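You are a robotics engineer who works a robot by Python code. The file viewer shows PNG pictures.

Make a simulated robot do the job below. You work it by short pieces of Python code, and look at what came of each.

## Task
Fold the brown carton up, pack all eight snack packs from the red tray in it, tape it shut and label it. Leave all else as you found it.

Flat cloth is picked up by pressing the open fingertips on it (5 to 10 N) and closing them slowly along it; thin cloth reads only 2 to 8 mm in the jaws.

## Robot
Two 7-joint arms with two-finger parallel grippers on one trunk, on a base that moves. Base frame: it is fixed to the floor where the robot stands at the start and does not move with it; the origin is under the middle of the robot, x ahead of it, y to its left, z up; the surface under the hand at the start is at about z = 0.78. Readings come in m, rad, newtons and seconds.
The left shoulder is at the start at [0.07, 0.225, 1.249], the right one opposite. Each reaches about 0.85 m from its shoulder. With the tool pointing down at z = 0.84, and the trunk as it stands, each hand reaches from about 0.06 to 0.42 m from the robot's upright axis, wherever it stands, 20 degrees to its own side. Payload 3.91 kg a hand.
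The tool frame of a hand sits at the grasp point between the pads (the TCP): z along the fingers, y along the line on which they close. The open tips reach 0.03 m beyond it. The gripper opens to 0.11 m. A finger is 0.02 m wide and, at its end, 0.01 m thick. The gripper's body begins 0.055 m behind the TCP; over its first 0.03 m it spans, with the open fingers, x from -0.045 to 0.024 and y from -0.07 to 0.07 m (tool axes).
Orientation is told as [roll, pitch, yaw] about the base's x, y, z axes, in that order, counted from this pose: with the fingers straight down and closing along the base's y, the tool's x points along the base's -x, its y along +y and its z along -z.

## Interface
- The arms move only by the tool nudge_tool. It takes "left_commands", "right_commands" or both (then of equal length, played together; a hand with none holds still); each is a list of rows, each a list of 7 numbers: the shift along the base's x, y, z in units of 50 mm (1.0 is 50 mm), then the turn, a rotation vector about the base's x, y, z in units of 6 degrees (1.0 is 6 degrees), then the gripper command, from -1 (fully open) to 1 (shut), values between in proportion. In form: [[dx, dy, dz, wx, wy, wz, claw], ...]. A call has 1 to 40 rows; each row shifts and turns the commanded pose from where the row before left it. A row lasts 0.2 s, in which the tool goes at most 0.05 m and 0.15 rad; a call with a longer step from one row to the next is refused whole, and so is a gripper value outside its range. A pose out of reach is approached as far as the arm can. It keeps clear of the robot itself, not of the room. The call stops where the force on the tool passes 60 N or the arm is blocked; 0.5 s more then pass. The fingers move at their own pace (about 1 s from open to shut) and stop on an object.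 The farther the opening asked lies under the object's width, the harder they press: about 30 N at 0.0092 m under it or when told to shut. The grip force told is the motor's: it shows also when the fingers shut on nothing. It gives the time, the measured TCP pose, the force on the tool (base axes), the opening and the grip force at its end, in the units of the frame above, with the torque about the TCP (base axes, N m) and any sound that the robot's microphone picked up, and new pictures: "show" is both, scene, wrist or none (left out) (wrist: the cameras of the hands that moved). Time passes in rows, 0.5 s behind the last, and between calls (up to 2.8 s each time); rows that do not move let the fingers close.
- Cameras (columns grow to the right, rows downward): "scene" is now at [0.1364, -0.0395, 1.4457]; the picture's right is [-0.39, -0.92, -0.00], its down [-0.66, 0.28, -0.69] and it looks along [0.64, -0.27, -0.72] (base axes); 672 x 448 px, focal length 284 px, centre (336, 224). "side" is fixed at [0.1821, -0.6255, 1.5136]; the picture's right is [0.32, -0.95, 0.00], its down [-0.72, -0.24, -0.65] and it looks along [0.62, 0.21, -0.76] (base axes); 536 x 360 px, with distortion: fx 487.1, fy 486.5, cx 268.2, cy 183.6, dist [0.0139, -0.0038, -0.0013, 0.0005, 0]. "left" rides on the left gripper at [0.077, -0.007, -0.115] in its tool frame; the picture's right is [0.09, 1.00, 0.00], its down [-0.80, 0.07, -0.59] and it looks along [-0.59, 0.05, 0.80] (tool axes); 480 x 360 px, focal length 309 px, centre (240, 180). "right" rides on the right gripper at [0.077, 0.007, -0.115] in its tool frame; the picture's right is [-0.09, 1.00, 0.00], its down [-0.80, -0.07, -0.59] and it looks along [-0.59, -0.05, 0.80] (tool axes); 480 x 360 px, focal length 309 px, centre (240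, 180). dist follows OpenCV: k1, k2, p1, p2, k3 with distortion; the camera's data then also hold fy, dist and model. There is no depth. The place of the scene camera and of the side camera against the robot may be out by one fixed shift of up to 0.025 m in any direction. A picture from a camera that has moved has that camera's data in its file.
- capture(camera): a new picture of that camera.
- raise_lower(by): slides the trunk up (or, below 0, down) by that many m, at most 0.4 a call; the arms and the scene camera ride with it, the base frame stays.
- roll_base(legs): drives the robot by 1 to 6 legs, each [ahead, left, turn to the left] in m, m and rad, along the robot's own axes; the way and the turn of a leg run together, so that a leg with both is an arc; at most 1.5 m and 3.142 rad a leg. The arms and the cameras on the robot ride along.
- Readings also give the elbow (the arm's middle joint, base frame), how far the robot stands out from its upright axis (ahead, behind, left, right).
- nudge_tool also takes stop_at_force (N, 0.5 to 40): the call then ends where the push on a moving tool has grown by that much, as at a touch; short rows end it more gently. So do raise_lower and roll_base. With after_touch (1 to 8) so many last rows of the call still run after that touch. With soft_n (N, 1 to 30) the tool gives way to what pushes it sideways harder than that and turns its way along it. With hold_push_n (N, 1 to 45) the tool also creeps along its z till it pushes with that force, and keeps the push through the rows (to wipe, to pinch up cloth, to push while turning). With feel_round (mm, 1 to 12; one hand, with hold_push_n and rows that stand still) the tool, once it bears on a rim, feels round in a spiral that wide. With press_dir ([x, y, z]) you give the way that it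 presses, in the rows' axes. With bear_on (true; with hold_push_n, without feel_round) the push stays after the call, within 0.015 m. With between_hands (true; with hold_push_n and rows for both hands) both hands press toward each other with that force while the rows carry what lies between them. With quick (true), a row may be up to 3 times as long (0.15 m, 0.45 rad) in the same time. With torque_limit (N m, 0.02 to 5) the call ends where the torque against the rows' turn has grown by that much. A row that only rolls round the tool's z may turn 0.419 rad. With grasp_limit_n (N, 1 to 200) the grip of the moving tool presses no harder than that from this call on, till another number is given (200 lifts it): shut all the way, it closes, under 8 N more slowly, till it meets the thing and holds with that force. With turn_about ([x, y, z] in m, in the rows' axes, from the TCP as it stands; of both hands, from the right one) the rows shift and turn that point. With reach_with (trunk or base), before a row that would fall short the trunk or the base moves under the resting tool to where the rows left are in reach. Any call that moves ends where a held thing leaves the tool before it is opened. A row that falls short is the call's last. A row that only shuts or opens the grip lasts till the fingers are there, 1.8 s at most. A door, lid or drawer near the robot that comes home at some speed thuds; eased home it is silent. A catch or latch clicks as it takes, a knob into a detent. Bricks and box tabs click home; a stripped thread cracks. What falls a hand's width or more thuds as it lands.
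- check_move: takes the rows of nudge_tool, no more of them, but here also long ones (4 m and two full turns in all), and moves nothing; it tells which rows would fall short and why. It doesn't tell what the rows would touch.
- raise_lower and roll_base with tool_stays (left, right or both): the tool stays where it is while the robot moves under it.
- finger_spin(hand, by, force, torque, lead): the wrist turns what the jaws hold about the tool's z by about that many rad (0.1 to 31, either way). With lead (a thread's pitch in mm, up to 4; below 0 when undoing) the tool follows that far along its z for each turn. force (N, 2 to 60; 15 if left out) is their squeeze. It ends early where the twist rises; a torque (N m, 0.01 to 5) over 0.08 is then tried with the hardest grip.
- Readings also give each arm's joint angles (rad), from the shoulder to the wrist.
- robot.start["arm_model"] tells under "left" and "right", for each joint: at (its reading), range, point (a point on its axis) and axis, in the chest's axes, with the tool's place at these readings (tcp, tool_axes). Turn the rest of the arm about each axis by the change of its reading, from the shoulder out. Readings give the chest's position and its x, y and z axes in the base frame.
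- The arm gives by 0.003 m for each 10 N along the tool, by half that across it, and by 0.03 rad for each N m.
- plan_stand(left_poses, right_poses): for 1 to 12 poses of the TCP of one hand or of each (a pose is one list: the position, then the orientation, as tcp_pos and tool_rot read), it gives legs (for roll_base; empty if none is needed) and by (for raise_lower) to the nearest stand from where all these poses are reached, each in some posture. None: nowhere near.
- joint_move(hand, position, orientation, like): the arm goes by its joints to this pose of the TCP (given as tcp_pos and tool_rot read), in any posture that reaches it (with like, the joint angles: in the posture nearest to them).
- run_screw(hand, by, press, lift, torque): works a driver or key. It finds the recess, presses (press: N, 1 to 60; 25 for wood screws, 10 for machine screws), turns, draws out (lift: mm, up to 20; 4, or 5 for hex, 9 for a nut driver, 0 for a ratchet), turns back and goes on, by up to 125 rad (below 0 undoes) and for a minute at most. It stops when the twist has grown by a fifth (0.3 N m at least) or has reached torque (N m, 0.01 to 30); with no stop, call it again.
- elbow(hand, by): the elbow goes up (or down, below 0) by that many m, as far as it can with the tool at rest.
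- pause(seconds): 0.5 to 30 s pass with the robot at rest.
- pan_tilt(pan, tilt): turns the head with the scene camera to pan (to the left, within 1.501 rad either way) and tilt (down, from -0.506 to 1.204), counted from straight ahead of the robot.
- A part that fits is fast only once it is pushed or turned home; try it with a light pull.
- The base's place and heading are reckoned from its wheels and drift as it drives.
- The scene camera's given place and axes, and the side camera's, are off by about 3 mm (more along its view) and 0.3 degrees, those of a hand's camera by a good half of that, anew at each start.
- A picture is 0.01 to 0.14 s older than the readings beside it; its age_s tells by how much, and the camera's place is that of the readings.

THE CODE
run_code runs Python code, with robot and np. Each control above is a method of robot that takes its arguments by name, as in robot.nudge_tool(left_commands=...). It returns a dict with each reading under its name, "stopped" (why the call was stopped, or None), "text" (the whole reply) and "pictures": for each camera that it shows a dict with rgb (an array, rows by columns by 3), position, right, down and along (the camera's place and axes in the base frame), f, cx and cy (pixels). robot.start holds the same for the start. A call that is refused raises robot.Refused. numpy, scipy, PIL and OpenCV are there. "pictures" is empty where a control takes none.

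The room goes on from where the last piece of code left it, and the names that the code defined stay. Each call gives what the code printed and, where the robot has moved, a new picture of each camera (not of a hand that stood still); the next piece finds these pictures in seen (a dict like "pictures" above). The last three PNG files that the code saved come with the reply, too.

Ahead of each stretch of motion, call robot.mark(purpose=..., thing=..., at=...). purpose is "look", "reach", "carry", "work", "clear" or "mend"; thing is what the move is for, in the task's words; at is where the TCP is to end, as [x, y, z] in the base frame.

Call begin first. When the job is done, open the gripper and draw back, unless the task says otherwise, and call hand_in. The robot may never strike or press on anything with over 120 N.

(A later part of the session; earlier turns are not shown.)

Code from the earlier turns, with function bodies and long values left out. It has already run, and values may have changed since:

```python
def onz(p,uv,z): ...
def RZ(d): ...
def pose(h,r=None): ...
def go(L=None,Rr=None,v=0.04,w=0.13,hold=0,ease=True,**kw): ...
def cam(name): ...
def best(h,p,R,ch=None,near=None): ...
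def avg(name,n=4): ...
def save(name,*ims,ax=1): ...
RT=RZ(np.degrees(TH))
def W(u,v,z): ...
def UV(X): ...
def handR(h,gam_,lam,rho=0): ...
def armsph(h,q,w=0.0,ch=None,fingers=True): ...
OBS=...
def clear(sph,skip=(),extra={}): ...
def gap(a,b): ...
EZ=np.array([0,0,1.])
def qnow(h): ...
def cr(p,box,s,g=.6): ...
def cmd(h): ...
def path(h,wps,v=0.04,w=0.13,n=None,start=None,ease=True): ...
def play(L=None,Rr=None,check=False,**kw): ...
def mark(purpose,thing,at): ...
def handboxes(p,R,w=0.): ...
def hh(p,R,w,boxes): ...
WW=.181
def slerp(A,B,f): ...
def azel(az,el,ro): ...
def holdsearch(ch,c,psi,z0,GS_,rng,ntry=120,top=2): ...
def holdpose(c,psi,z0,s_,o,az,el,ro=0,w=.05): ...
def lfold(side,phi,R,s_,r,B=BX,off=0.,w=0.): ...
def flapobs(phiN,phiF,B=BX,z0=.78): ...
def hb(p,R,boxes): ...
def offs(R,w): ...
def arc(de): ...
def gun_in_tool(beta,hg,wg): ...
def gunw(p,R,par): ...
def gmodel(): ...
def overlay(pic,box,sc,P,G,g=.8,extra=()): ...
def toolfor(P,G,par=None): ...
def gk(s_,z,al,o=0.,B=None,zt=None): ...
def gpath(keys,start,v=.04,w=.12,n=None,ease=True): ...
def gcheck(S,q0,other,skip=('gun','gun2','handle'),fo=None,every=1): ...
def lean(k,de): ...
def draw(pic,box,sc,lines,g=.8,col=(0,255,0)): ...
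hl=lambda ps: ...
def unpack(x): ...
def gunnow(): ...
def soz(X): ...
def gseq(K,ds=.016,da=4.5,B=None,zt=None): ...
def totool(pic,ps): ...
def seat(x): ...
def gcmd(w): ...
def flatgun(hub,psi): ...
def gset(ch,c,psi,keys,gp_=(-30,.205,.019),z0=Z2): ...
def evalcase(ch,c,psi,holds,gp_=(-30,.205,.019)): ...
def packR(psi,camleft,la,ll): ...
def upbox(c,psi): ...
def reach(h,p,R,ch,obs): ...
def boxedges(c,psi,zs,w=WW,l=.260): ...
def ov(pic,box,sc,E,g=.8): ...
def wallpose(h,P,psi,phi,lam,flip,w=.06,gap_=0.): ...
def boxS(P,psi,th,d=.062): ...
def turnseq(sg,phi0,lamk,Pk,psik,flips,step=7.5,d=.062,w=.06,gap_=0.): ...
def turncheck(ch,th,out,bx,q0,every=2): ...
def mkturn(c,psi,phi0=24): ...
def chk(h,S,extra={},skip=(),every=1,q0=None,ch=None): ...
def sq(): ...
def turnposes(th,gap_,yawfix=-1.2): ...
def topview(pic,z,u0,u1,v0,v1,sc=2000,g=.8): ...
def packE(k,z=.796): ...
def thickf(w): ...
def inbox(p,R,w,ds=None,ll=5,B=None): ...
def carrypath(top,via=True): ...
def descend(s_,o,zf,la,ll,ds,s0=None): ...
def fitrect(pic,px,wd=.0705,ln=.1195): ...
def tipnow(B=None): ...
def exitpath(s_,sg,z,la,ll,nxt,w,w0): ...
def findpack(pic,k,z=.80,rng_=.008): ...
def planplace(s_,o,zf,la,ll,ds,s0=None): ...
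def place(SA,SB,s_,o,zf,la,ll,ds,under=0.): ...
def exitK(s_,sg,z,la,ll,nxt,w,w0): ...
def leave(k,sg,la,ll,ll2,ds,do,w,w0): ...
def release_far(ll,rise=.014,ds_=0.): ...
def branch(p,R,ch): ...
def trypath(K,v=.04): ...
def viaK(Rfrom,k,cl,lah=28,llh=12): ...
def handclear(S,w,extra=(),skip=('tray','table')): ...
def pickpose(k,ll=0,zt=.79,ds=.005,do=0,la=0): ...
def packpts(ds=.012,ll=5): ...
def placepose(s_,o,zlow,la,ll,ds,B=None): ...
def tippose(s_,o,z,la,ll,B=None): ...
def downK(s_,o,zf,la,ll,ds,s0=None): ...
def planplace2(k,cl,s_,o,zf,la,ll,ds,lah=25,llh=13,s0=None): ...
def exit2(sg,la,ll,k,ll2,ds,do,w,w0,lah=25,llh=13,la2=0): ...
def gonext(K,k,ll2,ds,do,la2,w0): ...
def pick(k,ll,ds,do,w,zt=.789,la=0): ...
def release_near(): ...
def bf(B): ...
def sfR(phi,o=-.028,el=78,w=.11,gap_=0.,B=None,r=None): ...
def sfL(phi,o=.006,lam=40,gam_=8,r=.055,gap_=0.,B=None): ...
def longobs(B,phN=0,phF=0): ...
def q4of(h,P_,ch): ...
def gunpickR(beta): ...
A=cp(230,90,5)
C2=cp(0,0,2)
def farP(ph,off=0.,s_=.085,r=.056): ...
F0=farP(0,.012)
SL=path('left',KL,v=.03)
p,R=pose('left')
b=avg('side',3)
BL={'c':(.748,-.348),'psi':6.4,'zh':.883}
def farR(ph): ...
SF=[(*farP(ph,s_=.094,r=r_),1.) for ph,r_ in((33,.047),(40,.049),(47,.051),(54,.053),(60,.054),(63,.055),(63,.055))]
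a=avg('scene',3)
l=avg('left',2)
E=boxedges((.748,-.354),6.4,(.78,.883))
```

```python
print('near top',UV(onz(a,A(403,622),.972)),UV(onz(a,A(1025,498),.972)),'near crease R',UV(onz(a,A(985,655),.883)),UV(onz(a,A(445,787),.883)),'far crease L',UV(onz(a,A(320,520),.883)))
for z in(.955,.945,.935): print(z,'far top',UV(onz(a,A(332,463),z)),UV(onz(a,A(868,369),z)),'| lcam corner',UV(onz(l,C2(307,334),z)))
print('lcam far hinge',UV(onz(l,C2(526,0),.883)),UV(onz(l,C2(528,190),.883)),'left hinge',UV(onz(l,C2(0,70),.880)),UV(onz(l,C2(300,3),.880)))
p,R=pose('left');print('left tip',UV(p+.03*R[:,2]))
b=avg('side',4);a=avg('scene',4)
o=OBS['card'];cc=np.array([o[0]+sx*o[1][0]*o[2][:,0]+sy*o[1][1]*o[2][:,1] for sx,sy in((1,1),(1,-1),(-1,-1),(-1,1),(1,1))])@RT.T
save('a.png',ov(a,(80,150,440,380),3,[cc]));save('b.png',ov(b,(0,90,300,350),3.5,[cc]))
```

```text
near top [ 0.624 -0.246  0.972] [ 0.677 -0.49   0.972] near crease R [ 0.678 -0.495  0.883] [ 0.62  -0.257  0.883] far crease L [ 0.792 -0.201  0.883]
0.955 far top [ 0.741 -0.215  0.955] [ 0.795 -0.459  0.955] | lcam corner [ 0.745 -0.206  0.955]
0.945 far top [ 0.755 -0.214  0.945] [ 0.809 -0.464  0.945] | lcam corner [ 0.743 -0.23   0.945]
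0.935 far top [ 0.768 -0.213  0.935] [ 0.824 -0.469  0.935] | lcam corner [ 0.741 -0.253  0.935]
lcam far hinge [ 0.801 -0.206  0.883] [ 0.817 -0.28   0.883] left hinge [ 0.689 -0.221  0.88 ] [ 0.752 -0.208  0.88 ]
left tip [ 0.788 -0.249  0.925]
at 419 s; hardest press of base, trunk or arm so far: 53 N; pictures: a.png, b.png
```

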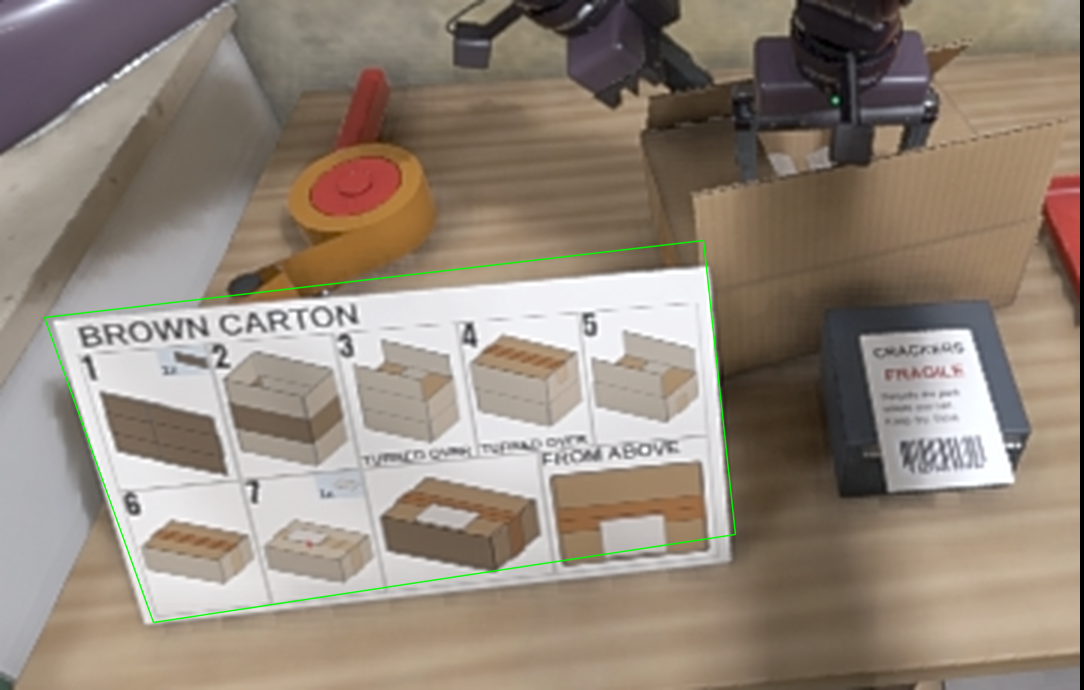

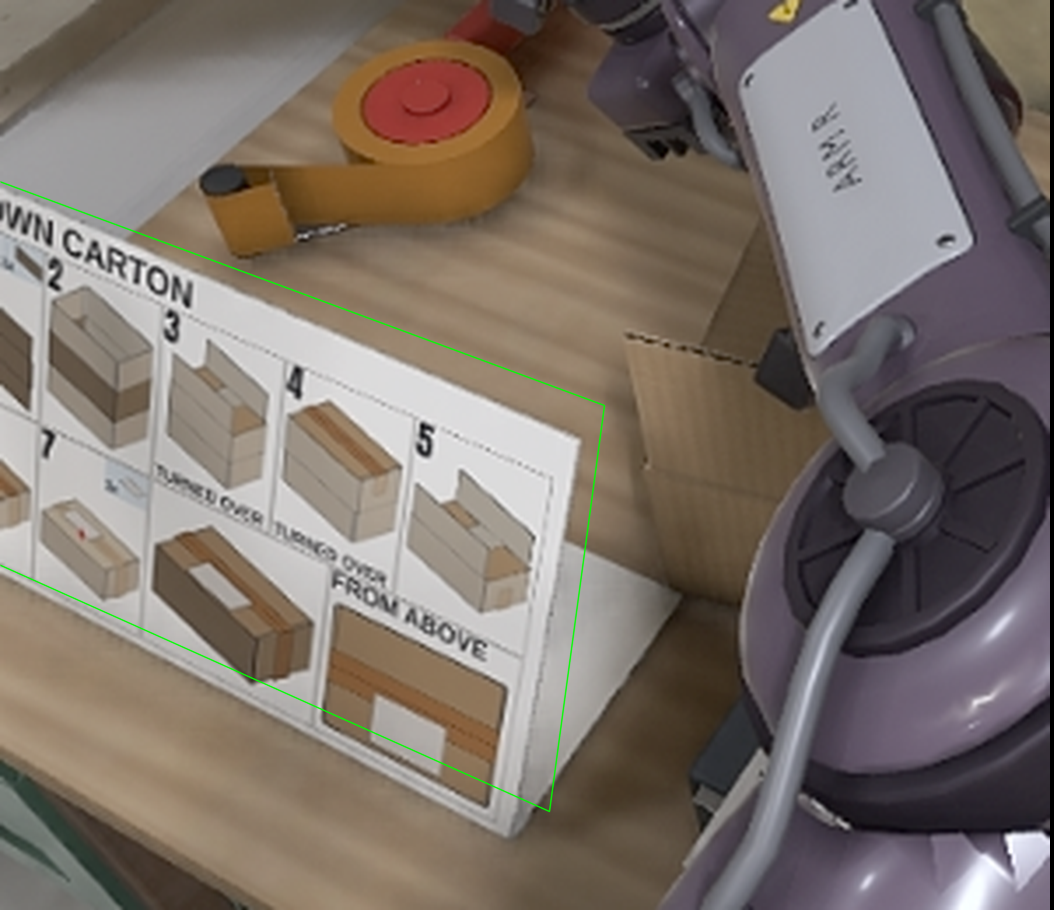

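```python
import inspect, time
ps={n:cam(n) for n in ('scene','side','left','right')}
BL={'c':(0.738,-0.346),'psi':12.0,'zh':0.883}
E=boxedges(BL['c'],BL['psi'],[.78,.883])
save('a.png',cr(ps['scene'],(120,60,520,400),2.5,.8))
save('b.png',cr(ps['side'],(0,0,536,360),2,.8))
save('c.png',cr(ps['left'],(0,0,480,360),1.5,.8),cr(ps['right'],(0,0,480,360),1.5,.8))
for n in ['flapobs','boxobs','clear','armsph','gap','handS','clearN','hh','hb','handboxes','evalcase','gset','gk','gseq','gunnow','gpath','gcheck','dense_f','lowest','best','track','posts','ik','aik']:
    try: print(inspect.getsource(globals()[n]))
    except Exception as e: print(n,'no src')
print(OBS.keys())
```

```text
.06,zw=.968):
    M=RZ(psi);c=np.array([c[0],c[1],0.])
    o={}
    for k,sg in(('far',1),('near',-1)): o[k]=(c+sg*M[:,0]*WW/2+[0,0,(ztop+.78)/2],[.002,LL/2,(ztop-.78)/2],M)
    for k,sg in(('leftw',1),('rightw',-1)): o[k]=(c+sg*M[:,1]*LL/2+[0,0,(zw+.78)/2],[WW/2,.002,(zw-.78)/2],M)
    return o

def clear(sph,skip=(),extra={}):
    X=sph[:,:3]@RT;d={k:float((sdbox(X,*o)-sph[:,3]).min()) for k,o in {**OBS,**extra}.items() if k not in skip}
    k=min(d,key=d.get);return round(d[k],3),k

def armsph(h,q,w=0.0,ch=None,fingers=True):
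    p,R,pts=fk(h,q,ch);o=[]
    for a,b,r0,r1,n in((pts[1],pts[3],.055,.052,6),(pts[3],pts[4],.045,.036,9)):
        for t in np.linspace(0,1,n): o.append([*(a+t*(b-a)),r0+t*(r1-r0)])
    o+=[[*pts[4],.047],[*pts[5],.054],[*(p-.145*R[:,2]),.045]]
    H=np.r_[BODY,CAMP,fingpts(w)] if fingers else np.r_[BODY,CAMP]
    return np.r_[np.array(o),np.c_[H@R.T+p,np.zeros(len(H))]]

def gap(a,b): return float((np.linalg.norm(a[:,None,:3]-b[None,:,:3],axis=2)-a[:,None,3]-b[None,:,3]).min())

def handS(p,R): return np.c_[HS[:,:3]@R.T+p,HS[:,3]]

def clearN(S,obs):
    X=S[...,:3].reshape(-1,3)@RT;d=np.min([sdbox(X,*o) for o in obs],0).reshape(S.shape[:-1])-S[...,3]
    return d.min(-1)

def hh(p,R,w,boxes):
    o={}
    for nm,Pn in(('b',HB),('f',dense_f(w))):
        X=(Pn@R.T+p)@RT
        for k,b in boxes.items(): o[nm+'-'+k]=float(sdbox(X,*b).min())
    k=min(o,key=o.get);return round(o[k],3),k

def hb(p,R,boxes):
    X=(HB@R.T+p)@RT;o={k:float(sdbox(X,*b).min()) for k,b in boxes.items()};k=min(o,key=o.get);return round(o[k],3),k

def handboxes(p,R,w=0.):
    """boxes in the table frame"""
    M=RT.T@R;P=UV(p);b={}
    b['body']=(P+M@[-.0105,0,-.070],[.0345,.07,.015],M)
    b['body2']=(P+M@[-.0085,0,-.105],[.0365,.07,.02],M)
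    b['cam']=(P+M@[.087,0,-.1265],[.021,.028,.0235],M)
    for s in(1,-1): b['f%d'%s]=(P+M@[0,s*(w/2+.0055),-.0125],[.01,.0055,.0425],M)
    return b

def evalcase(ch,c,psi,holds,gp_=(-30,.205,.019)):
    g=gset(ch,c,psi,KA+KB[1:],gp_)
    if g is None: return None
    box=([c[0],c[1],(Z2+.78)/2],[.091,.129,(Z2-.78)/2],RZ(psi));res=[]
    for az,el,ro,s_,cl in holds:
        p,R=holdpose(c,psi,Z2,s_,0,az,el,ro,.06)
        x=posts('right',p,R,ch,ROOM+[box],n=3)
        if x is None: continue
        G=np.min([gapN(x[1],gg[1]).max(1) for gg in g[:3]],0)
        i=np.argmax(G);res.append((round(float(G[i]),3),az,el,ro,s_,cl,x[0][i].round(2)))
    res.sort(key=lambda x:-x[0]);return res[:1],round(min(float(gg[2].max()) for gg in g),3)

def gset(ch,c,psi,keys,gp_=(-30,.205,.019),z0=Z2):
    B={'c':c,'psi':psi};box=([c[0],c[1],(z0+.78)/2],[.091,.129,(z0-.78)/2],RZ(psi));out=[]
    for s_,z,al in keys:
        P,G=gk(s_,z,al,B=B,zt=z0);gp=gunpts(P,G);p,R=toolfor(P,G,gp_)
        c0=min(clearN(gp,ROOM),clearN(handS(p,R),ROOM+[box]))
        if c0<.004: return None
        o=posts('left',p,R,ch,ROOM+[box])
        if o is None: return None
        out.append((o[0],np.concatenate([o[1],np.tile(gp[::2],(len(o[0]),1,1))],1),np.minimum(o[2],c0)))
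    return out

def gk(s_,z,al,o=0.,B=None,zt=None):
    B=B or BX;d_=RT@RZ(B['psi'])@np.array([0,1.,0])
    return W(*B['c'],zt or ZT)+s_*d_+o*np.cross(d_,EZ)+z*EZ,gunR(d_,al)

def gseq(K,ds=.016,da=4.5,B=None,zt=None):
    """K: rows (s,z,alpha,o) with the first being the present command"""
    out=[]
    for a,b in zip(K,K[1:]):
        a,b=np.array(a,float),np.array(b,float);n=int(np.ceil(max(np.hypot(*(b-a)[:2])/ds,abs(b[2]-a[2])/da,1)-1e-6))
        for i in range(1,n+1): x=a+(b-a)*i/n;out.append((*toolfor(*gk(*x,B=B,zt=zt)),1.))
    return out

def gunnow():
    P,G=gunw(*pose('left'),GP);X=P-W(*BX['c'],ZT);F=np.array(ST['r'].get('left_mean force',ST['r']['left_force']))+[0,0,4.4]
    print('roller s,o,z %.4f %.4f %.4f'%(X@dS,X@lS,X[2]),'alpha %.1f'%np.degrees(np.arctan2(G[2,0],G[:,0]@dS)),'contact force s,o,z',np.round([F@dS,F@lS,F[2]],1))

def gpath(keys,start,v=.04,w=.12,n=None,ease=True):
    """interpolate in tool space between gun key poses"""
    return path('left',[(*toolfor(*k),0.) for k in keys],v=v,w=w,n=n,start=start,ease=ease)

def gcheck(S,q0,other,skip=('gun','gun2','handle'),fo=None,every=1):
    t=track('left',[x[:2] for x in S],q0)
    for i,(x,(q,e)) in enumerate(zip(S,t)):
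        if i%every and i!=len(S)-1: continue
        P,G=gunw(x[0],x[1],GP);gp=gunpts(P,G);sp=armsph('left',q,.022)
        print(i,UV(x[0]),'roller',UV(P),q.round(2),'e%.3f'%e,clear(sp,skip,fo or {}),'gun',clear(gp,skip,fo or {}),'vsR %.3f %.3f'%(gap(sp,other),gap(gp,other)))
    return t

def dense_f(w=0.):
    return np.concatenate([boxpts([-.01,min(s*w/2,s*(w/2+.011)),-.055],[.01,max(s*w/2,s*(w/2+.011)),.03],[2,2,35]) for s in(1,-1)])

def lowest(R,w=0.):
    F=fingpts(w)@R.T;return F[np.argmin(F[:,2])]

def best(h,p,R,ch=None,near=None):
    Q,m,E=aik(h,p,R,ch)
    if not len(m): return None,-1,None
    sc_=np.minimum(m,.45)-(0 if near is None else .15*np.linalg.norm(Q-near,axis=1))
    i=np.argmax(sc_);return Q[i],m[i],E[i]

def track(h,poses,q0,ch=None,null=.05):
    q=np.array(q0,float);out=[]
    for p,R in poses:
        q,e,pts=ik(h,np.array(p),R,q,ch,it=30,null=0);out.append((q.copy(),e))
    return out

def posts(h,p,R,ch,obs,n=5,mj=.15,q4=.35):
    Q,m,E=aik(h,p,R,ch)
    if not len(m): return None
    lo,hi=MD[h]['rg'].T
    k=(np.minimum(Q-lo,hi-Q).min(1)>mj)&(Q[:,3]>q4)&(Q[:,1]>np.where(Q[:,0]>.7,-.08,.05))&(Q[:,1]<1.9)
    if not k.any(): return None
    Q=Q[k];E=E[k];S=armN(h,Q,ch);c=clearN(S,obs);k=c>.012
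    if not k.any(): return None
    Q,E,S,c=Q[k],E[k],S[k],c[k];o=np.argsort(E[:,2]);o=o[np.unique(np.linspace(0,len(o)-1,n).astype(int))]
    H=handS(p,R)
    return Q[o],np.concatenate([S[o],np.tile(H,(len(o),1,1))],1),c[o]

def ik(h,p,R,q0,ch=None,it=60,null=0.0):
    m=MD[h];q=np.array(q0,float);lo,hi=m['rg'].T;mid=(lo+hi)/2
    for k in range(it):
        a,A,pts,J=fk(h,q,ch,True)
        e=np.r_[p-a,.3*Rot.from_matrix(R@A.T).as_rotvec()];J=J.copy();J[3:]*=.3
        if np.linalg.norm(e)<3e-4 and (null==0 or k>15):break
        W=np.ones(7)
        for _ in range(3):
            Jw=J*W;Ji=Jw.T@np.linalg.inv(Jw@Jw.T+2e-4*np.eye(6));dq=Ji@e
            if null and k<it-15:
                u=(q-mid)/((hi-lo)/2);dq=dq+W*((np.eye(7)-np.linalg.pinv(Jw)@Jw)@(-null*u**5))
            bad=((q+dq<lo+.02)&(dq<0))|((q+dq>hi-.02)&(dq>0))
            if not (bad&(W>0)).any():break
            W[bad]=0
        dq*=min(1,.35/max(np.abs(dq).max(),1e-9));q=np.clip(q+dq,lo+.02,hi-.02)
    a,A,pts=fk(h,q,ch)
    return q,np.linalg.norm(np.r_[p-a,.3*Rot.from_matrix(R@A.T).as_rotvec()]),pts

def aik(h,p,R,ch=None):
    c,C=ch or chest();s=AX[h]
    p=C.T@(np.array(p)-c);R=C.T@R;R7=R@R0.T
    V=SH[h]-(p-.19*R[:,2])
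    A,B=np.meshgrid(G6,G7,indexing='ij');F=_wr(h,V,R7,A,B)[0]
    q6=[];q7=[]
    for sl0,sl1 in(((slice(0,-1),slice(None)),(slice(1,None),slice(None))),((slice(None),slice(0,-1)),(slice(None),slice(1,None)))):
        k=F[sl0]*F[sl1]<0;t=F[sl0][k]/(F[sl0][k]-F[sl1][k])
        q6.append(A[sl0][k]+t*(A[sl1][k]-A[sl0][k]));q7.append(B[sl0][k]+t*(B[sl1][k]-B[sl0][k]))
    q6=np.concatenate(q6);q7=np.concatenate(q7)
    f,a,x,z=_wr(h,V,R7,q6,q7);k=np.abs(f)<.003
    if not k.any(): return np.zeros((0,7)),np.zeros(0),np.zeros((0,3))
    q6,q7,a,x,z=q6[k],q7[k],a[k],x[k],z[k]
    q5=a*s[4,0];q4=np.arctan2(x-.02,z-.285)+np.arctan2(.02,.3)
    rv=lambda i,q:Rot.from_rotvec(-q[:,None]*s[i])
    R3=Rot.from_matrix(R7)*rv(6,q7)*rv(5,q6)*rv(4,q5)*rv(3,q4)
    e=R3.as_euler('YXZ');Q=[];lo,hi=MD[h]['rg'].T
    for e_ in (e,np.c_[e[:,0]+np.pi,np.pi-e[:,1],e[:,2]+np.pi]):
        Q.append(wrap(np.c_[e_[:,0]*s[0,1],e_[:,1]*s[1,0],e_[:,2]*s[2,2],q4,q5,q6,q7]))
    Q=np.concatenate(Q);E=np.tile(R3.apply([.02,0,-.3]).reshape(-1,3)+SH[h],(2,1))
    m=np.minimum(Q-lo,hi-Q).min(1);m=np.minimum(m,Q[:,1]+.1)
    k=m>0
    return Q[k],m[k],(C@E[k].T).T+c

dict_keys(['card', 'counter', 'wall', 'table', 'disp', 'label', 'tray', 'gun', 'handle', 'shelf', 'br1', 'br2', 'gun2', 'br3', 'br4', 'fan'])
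at 419 s; hardest press of base, trunk or arm so far: 53 N; pictures: a.png, b.png, c.png
```

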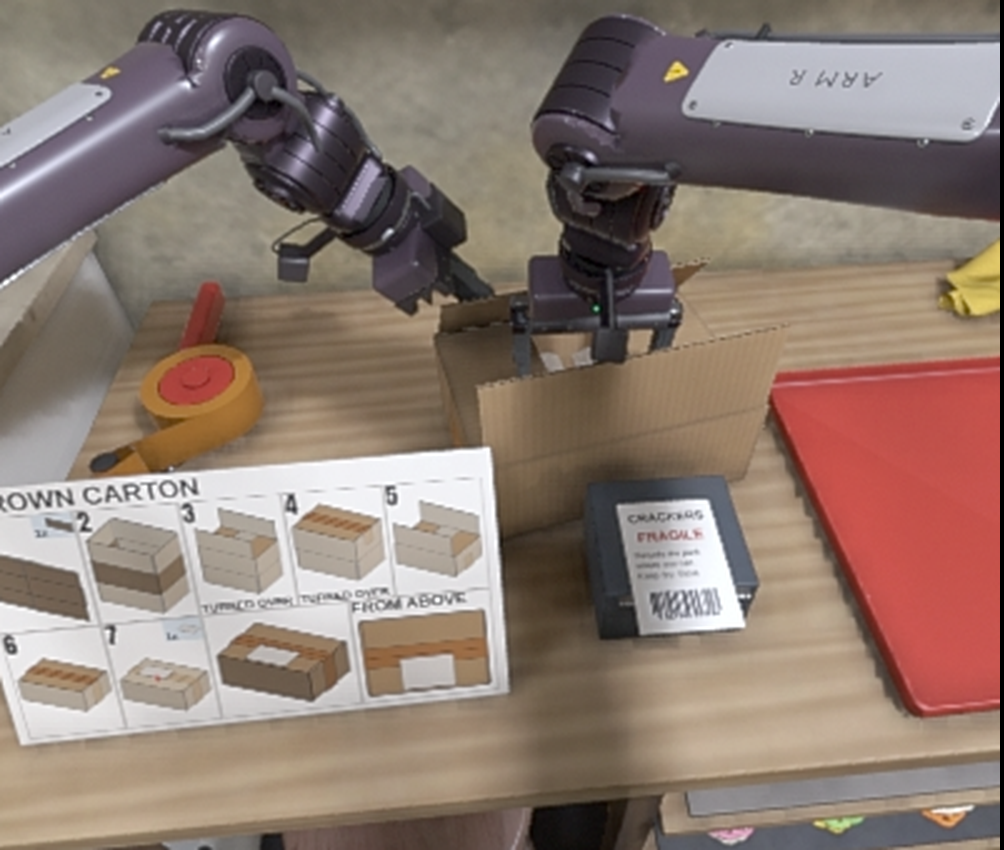

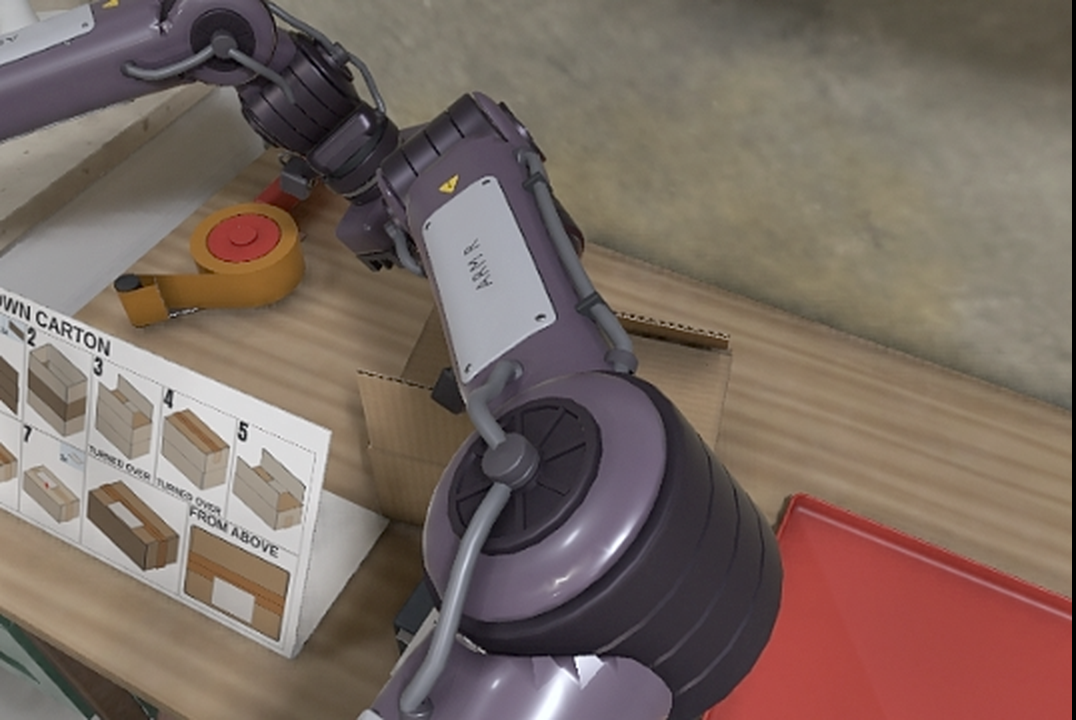

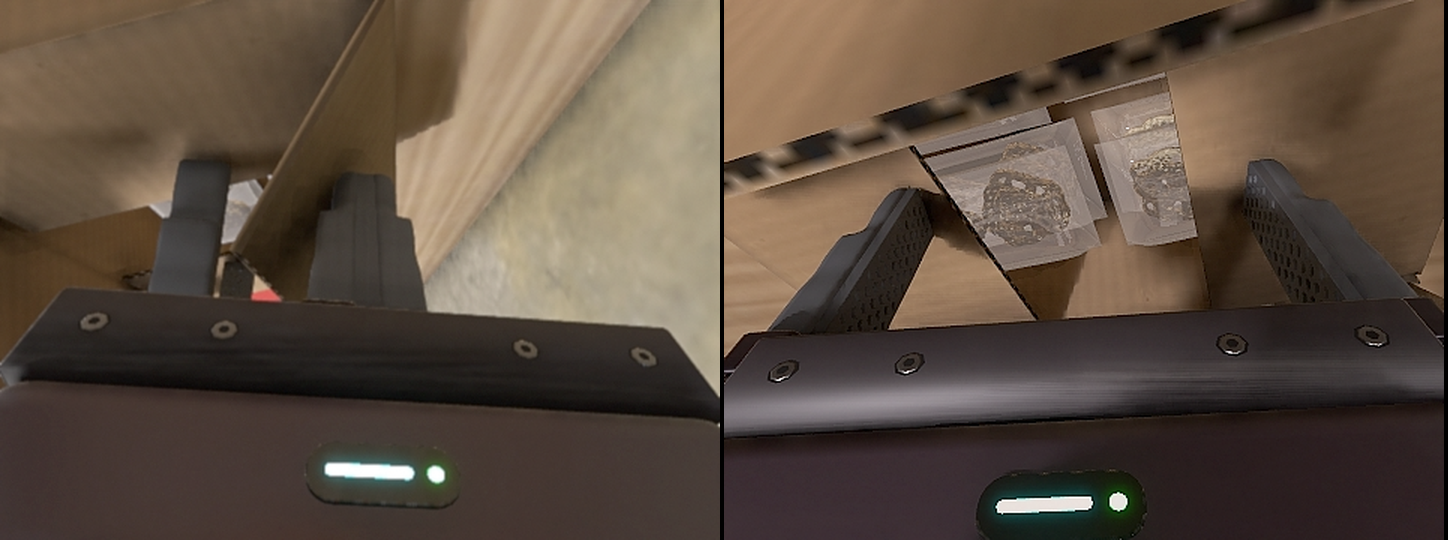

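```python
print(OBS['card'],OBS['disp'],OBS['label'])
psi=BL['psi'];dB=RT@RZ(psi)@np.array([0,1.,0]);lB=np.cross(dB,EZ)
pL,RL=pose('left');spL=armsph('left',qnow('left'),0.)
box=([*BL['c'],(.883+.78)/2],[.091,.13,(.883-.78)/2],RZ(psi))
for az,el in ((42,38),(35,38),(30,40),(25,42),(20,45),(35,32),(30,30)):
  for s_ in (.04,.07):
    Rn=azel(az,el,0)
    out=[]
    for ph in (0,45,90):
        p=lfold(-1,ph,Rn,s_,.066,BL,off=.012 if ph==0 else 0)
        q,m,E=best('right',p,Rn,near=qnow('right'))
        if q is None: out.append(None);continue
        sp=armsph('right',q,0.)
        out.append((q.round(2),round(m,2),clear(sp,extra={'box':box} if ph<80 else {}),round(gap(sp,spL),3),hb(p,Rn,{**longobs(BL,ph,43),'box':box})))
    print(az,el,s_)
    for o in out: print('   ',o)
```

```text
(array([ 0.534, -0.076,  0.867]), [0.181, 0.102, 0.002], array([[-0.081,  0.484,  0.871],
       [ 0.997,  0.047,  0.067],
       [-0.008,  0.874, -0.487]])) ([0.565, -0.39, 0.817], [0.063, 0.06, 0.038], array([[1., 0., 0.],
       [0., 1., 0.],
       [0., 0., 1.]])) ([0.5, -0.393, 0.853], [0.025, 0.04, 0.002], array([[1., 0., 0.],
       [0., 1., 0.],
       [0., 0., 1.]]))
42 38 0.04
    (array([ 1.86,  0.89, -1.96,  2.16, -0.48, -0.26,  1.87]), np.float64(0.35), (0.059, 'box'), 0.119, (0.054, 'nearF'))
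    (array([ 1.86,  0.71, -2.02,  1.91, -0.39, -0.17,  1.87]), np.float64(0.54), (0.042, 'box'), 0.084, (0.055, 'nearF'))
    (array([ 1.75,  0.62, -2.05,  1.77, -0.3 , -0.16,  1.8 ]), np.float64(0.52), (0.033, 'disp'), 0.078, (0.041, 'nearF'))
42 38 0.07
    (array([ 1.84,  0.81, -1.92,  2.16, -0.51, -0.32,  1.93]), np.float64(0.35), (0.037, 'card'), 0.105, (0.054, 'nearF'))
    (array([ 1.87,  0.63, -2.02,  1.91, -0.4 , -0.22,  1.93]), np.float64(0.54), (0.042, 'box'), 0.068, (0.055, 'nearF'))
    (array([ 1.77,  0.54, -2.06,  1.77, -0.3 , -0.21,  1.87]), np.float64(0.5), (0.021, 'card'), 0.063, (0.041, 'nearF'))
35 38 0.04
    (array([ 1.83,  0.86, -1.9 ,  2.19, -0.56, -0.4 ,  2.  ]), np.float64(0.32), (0.059, 'box'), 0.117, (0.062, 'nearF'))
    (array([ 1.87,  0.67, -2.02,  1.94, -0.44, -0.3 ,  2.  ]), np.float64(0.54), (0.042, 'box'), 0.083, (0.062, 'nearF'))
    (array([ 1.78,  0.59, -2.07,  1.81, -0.33, -0.3 ,  1.93]), np.float64(0.5), (0.033, 'disp'), 0.071, (0.041, 'nearF'))
35 38 0.07
    (array([ 1.78,  0.77, -1.83,  2.18, -0.62, -0.47,  2.07]), np.float64(0.33), (0.038, 'card'), 0.105, (0.062, 'nearF'))
    (array([ 1.95,  0.55, -2.1 ,  1.94, -0.4 , -0.33,  2.12]), np.float64(0.46), (0.037, 'card'), 0.067, (0.062, 'nearF'))
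    (array([ 1.79,  0.51, -2.07,  1.81, -0.35, -0.35,  2.  ]), np.float64(0.5), (0.015, 'card'), 0.06, (0.041, 'nearF'))
30 40 0.04
    (array([ 1.81,  0.8 , -1.83,  2.19, -0.7 , -0.47,  2.15]), np.float64(0.33), (0.06, 'box'), 0.116, (0.067, 'nearF'))
    (array([ 1.89,  0.62, -2.  ,  1.94, -0.54, -0.36,  2.13]), np.float64(0.57), (0.041, 'box'), 0.084, (0.068, 'nearF'))
    (array([ 1.81,  0.54, -2.06,  1.81, -0.42, -0.36,  2.07]), np.float64(0.51), (0.036, 'card'), 0.062, (0.044, 'nearF'))
30 40 0.07
    (array([ 1.86,  0.68, -1.87,  2.18, -0.71, -0.5 ,  2.27]), np.float64(0.34), (0.038, 'card'), 0.105, (0.067, 'nearF'))
    (array([ 1.97,  0.49, -2.08,  1.94, -0.51, -0.38,  2.27]), np.float64(0.48), (0.03, 'card'), 0.067, (0.068, 'nearF'))
    (array([ 1.81,  0.46, -2.06,  1.8 , -0.45, -0.4 ,  2.14]), np.float64(0.51), (0.015, 'card'), 0.054, (0.044, 'nearF'))
25 42 0.04
    (array([ 1.85,  0.72, -1.84,  2.17, -0.81, -0.5 ,  2.33]), np.float64(0.34), (0.06, 'box'), 0.115, (0.072, 'nearF'))
    (array([ 1.99,  0.52, -2.08,  1.93, -0.58, -0.37,  2.33]), np.float64(0.48), (0.039, 'card'), 0.076, (0.074, 'nearF'))
    (array([ 1.84,  0.48, -2.07,  1.8 , -0.52, -0.4 ,  2.22]), np.float64(0.5), (0.034, 'card'), 0.053, (0.047, 'nearF'))
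25 42 0.07
    (array([ 1.85,  0.61, -1.81,  2.16, -0.87, -0.54,  2.43]), np.float64(0.36), (0.039, 'card'), 0.103, (0.072, 'nearF'))
    (array([ 1.98,  0.43, -2.05,  1.92, -0.62, -0.4 ,  2.41]), np.float64(0.51), (0.024, 'card'), 0.066, (0.074, 'nearF'))
    (array([ 1.89,  0.37, -2.11,  1.79, -0.52, -0.42,  2.33]), np.float64(0.46), (0.013, 'card'), 0.048, (0.047, 'nearF'))
20 45 0.04
    (array([ 1.74,  0.66, -1.67,  2.13, -1.05, -0.53,  2.47]), np.float64(0.38), (0.061, 'box'), 0.114, (0.075, 'nearF'))
    (array([ 1.98,  0.46, -2.03,  1.89, -0.73, -0.37,  2.47]), np.float64(0.54), (0.03, 'card'), 0.064, (0.079, 'nearF'))
    (array([ 1.89,  0.4 , -2.08,  1.78, -0.63, -0.39,  2.4 ]), np.float64(0.48), (0.027, 'card'), 0.043, (0.05, 'nearF'))
20 45 0.07
    (array([ 1.8 ,  0.54, -1.71,  2.11, -1.06, -0.54,  2.59]), np.float64(0.4), (0.04, 'card'), 0.102, (0.075, 'nearF'))
    (array([ 1.96,  0.38, -1.99,  1.87, -0.78, -0.4 ,  2.53]), np.float64(0.47), (0.02, 'card'), 0.059, (0.079, 'nearF'))
    (array([ 1.8 ,  0.36, -1.96,  1.75, -0.72, -0.45,  2.4 ]), np.float64(0.46), (0.007, 'card'), 0.04, (0.05, 'nearF'))
35 32 0.04
    (array([ 1.82,  0.91, -1.99,  2.22, -0.35, -0.47,  1.87]), np.float64(0.29), (0.059, 'box'), 0.117, (0.063, 'nearF'))
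    (array([ 1.78,  0.74, -1.99,  1.98, -0.31, -0.38,  1.87]), np.float64(0.53), (0.042, 'box'), 0.083, (0.059, 'nearF'))
    (array([ 1.69,  0.65, -2.04,  1.84, -0.19, -0.36,  1.8 ]), np.float64(0.53), (0.016, 'disp'), 0.08, (0.033, 'nearF'))
35 32 0.07
    (array([ 1.92,  0.77, -2.09,  2.22, -0.32, -0.53,  2.  ]), np.float64(0.29), (0.038, 'card'), 0.105, (0.063, 'nearF'))
    (array([ 1.89,  0.61, -2.11,  1.98, -0.26, -0.43,  2.  ]), np.float64(0.45), (0.037, 'card'), 0.067, (0.059, 'nearF'))
    (array([ 1.71,  0.57, -2.06,  1.84, -0.2 , -0.42,  1.87]), np.float64(0.51), (0.016, 'card'), 0.069, (0.033, 'nearF'))
30 30 0.04
    (array([ 1.97,  0.81, -2.19,  2.25, -0.24, -0.59,  2.  ]), np.float64(0.26), (0.058, 'box'), 0.115, (0.069, 'nearF'))
    (array([ 1.8 ,  0.71, -2.04,  2.01, -0.27, -0.51,  1.93]), np.float64(0.5), (0.042, 'box'), 0.083, (0.063, 'nearF'))
    (array([ 1.71,  0.62, -2.09,  1.87, -0.14, -0.49,  1.87]), np.float64(0.48), (0.01, 'disp'), 0.078, (0.03, 'nearF'))
30 30 0.07
    (array([ 1.9 ,  0.73, -2.08,  2.24, -0.33, -0.67,  2.07]), np.float64(0.27), (0.039, 'card'), 0.104, (0.069, 'nearF'))
    (array([ 1.88,  0.58, -2.12,  2.01, -0.26, -0.56,  2.07]), np.float64(0.45), (0.029, 'card'), 0.066, (0.063, 'nearF'))
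    (array([ 1.72,  0.54, -2.09,  1.86, -0.17, -0.55,  1.93]), np.float64(0.47), (0.01, 'disp'), 0.07, (0.03, 'nearF'))
at 419 s; hardest press of base, trunk or arm so far: 53 N; pictures: none, as the robot has not moved
```

```python
Rn=azel(42,38,0)
pc,Rc=cmd('left')
tgt=pc+.004*lB+.001*EZ
mark('work','far long flap of the carton',tgt)
r=go(L=[(tgt,Rc,0.)],hold=2)
```

```text
t 419.8 stopped None | base [0.0575, -0.2747, -0.31] chest z 1.1451
  left uvz [ 0.782 -0.232  0.949] z [ 0.24 -0.55 -0.8 ] F [3.2 0.8 8.4] T [-0.07 -0.07  0.05] w 0.0 gf 21.6 q [ 1.49  0.58 -1.35  1.16 -1.13  0.16  0.69]
  right uvz [ 0.725 -0.341  0.914] z [ 0.24  0.   -0.97] F [-1.7 -0.2  4.3] T [0.01 0.06 0.01] w 0.1098 gf 0.0 q [ 1.88  0.01 -2.09  1.08 -1.11  0.32  2.57]
  dev left [-0.9  2.5  5.6] mm 0.8 deg
at 420 s; hardest press of base, trunk or arm so far: 53 N; pictures: scene, side
```

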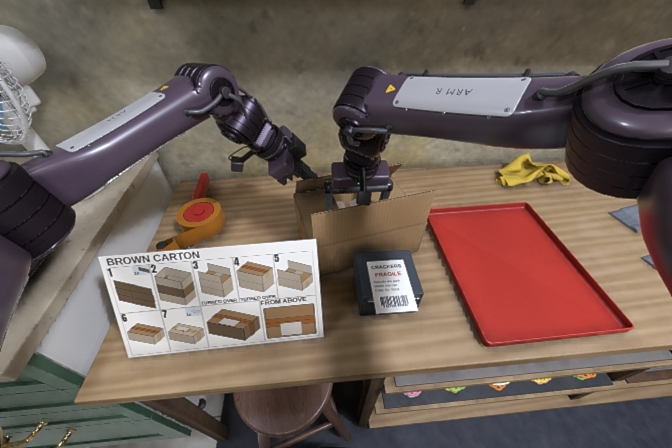

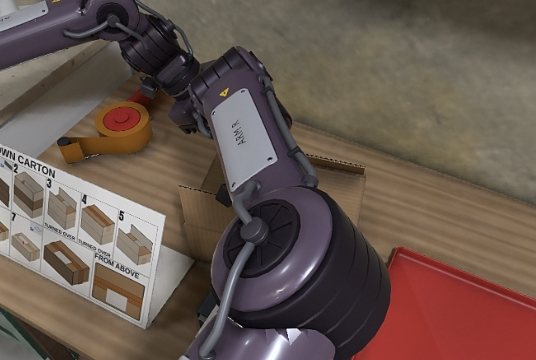

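```python
p0,R0_=cmd('right')
pN=lfold(-1,0,Rn,.04,.066,BL,off=.012);print(UV(pN))
K=[(W(.722,-.342,.965),R0_,.085),(W(.705,-.345,1.018),slerp(R0_,Rn,.2),.05),(W(.645,-.348,1.022),slerp(R0_,Rn,.62),0.),(W(.612,-.346,1.0),slerp(R0_,Rn,.92),0.),(pN,Rn,0.)]
S=path('right',K,v=.035,w=.12)
ex={**longobs(BL,0,43),'box':box}
T=chk('right',S,ex)
spL=armsph('left',qnow('left'),0.)
for x,(q,e) in zip(S,T): print(hh(x[0],x[1],(1-x[2])*.055,longobs(BL,0,43)),round(gap(armsph('right',q,(1-x[2])*.055),spL),3))
play(Rr=S,check=True);
```

```text
[ 0.6   -0.345  0.965]
r 0 [ 0.725 -0.342  0.928] [ 1.92  0.03 -2.07  1.11 -1.13  0.33  2.57] e0.000 (0.014, 'box')
r 1 [ 0.722 -0.342  0.96 ] [ 1.98  0.04 -2.05  1.11 -1.17  0.37  2.56] e0.000 (0.019, 'farF')
r 2 [ 0.714 -0.343  0.99 ] [ 2.04  0.13 -2.01  1.26 -1.15  0.32  2.55] e0.000 (0.033, 'farF')
r 3 [ 0.704 -0.345  1.018] [ 2.1   0.23 -1.97  1.39 -1.11  0.28  2.53] e0.000 (0.057, 'nearF')
r 4 [ 0.688 -0.346  1.019] [ 2.11  0.34 -1.95  1.56 -1.04  0.19  2.52] e0.000 (0.046, 'nearF')
r 5 [ 0.672 -0.347  1.02 ] [ 2.12  0.44 -1.94  1.7  -0.97  0.11  2.48] e0.000 (0.033, 'nearF')
r 6 [ 0.656 -0.347  1.021] [ 2.13  0.53 -1.94  1.83 -0.9   0.04  2.43] e0.000 (0.024, 'nearF')
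r 7 [ 0.641 -0.348  1.019] [ 2.12  0.62 -1.95  1.94 -0.82 -0.03  2.36] e0.000 (0.019, 'nearF')
r 8 [ 0.629 -0.347  1.011] [ 2.1   0.7  -1.97  2.03 -0.72 -0.1   2.25] e0.000 (0.011, 'nearF')
r 9 [ 0.616 -0.346  1.003] [ 2.07  0.78 -2.    2.1  -0.61 -0.15  2.12] e0.000 (0.011, 'nearF')
r 10 [ 0.605 -0.345  0.98 ] [ 2.    0.84 -2.05  2.15 -0.49 -0.21  1.98] e0.000 (0.007, 'nearF')
r 11 [ 0.6   -0.345  0.965] [ 1.96  0.86 -2.07  2.16 -0.42 -0.24  1.9 ] e0.000 (0.012, 'nearF')
(0.021, 'f-farF') 0.033
(0.018, 'f-farF') 0.034
(0.033, 'f-farF') 0.056
(0.056, 'f-nearF') 0.066
(0.046, 'f-nearF') 0.069
(0.033, 'f-nearF') 0.076
(0.025, 'f-nearF') 0.085
(0.019, 'f-nearF') 0.092
(0.011, 'f-nearF') 0.096
(0.011, 'f-nearF') 0.103
(0.007, 'f-nearF') 0.113
(0.012, 'f-nearF') 0.12
every row is in reach
at 420 s; hardest press of base, trunk or arm so far: 53 N; pictures: scene, side
```

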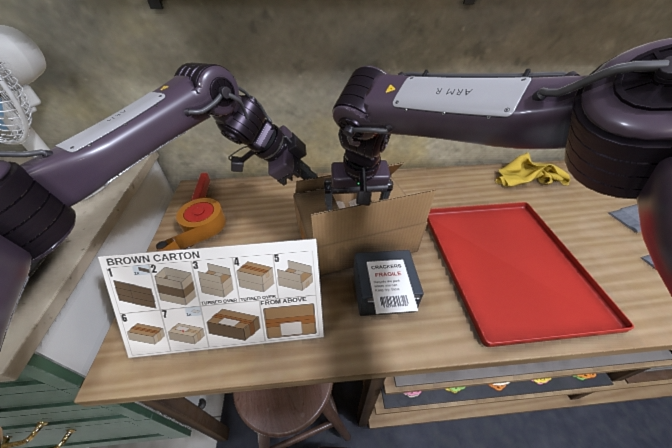

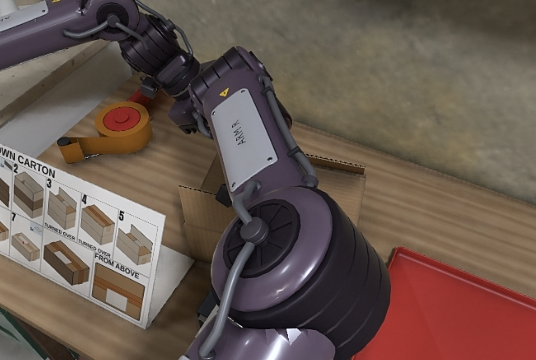

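```python
sc=cam('scene');sd=cam('side')
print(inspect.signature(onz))
def flapE(B,side,phi):
    d=RT@RZ(B['psi'])@np.array([0,1.,0]);l=np.cross(d,EZ);a=np.radians(phi)
    t=-side*np.sin(a)*l+np.cos(a)*EZ;H=W(*B['c'],B['zh'])+side*l*(WW/2-.001)
    return np.array([H+.128*d,H+.128*d+.087*t,H-.128*d+.087*t,H-.128*d,H+.128*d])
B2={**BL,'c':(.738,-.352)}
E=[flapE(B2,-1,0),flapE(B2,1,43)]+boxedges(B2['c'],12,[.78,.883])
save('a.png',ov(sc,(280,150,450,290),6,E))
K=[(W(.722,-.342,.965),R0_,.085),(W(.705,-.345,1.02),slerp(R0_,Rn,.2),.05),(W(.64,-.349,1.03),slerp(R0_,Rn,.62),0.),(W(.598,-.349,1.005),slerp(R0_,Rn,.92),0.),(pN-.003*lB,Rn,0.)]
S=path('right',K,v=.035,w=.12)
for x in S: print(hh(x[0],x[1],(1-x[2])*.055,longobs(BL,0,43)),end=' ')
```

```text
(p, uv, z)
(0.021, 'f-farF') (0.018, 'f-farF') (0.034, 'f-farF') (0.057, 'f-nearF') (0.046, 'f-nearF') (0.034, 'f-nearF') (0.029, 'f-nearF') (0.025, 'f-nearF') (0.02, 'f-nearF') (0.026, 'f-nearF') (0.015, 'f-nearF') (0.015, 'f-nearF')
at 420 s; hardest press of base, trunk or arm so far: 53 N; pictures: a.png
```

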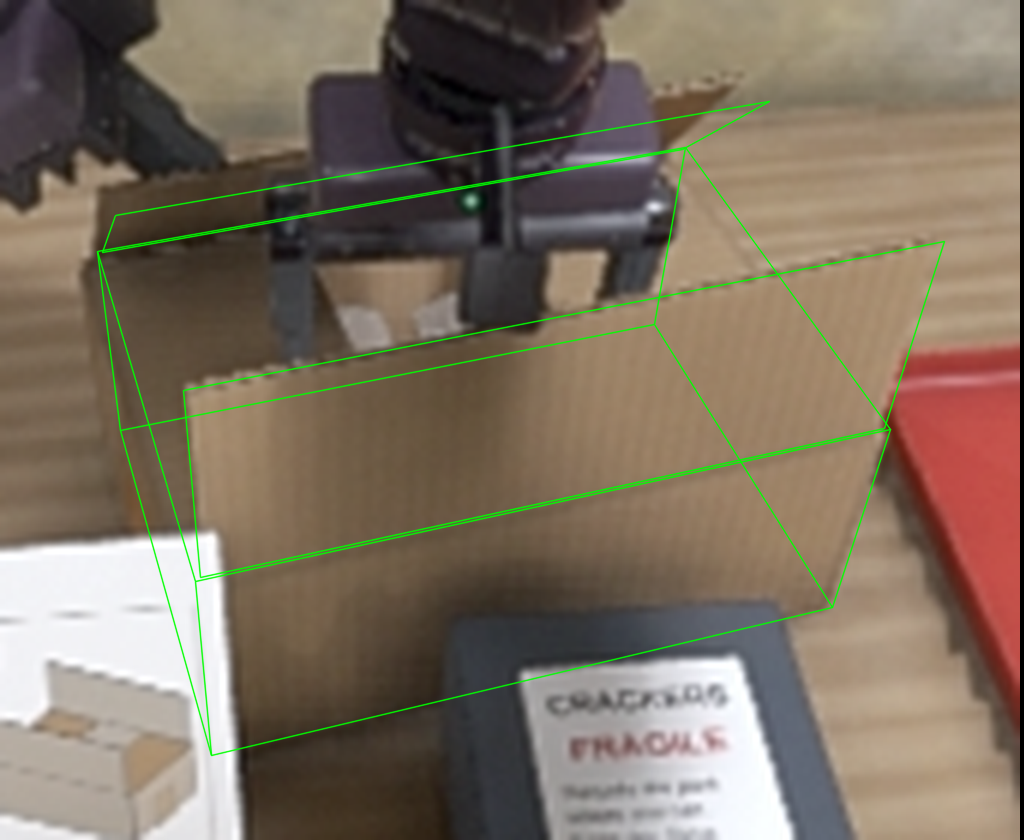

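```python
mark('reach','near long flap of the carton',S[-1][0])
r=play(Rr=S+[S[-1]]*2)
sc=cam('scene');sd=cam('side')
save('a.png',ov(sc,(260,130,470,310),5,E))
save('b.png',cr(cam('left'),(0,0,480,360),1.5,.8),cr(cam('right'),(0,0,480,360),1.5,.8))
```

```text
t 423.5 stopped None | base [0.0576, -0.2747, -0.31] chest z 1.1487
  left uvz [ 0.782 -0.232  0.949] z [ 0.24 -0.55 -0.8 ] F [2.7 2.  8.6] T [-0.01 -0.08  0.04] w 0.0 gf 21.7 q [ 1.48  0.58 -1.35  1.16 -1.12  0.16  0.69]
  right uvz [ 0.602 -0.344  0.965] z [ 0.59  0.52 -0.62] F [ 0.1 -0.1  0. ] T [-0.    0.02 -0.02] w 0.0 gf 21.3 q [ 1.93  0.84 -2.07  2.14 -0.41 -0.26  1.89]
  dev right [ 4.3  1.1 -0.1] mm 0.2 deg
at 424 s; hardest press of base, trunk or arm so far: 53 N; pictures: scene, right, side, a.png, b.png
```

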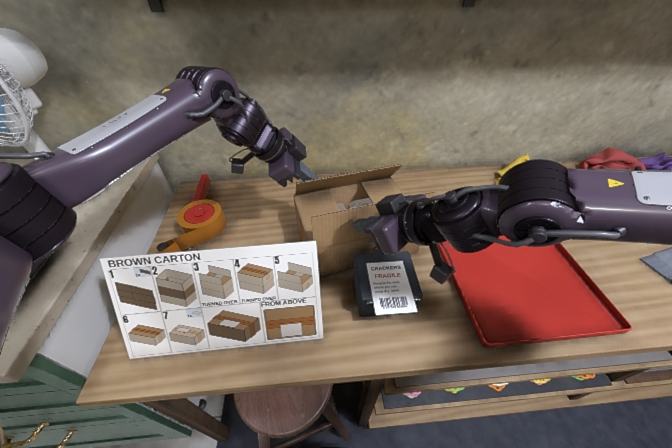

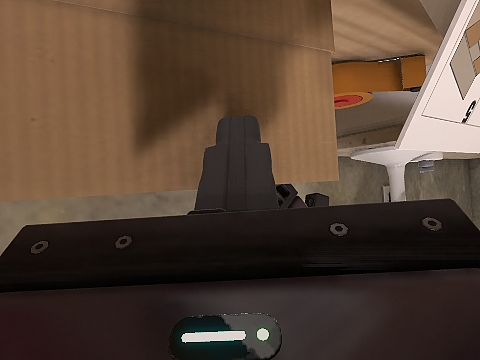

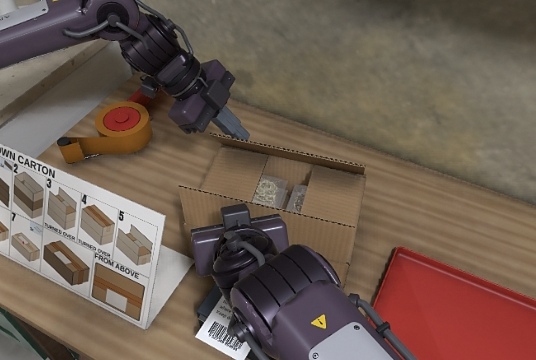

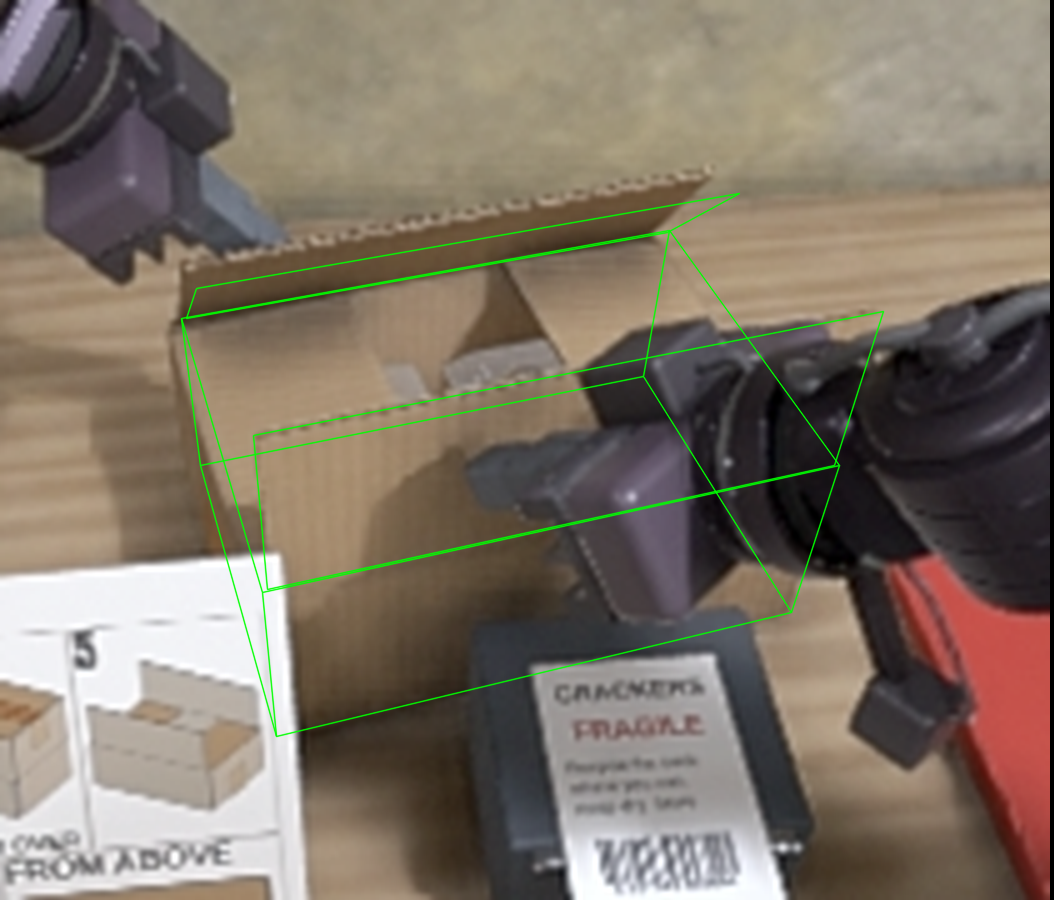

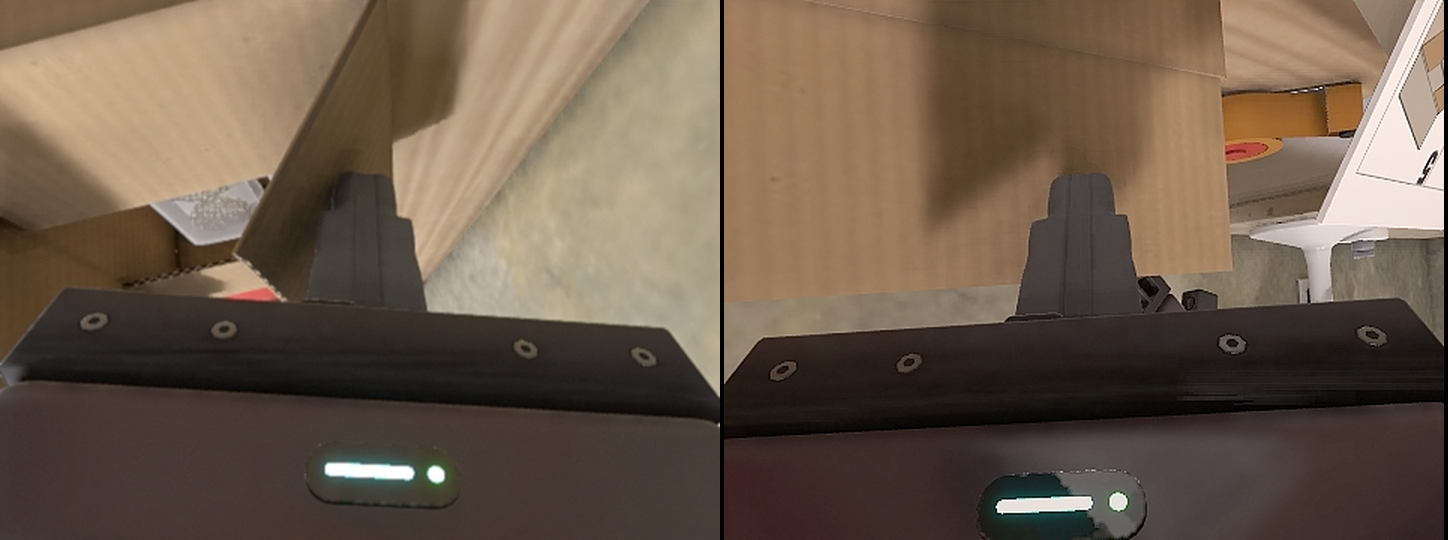

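```python
sc=avg('scene');sd=avg('side')
save('a.png',cr(sc,(280,150,420,240),8,.8))
save('b.png',cr(sd,(165,120,385,260),5,.8))
```

```text
at 424 s; hardest press of base, trunk or arm so far: 53 N; pictures: a.png, b.png
```

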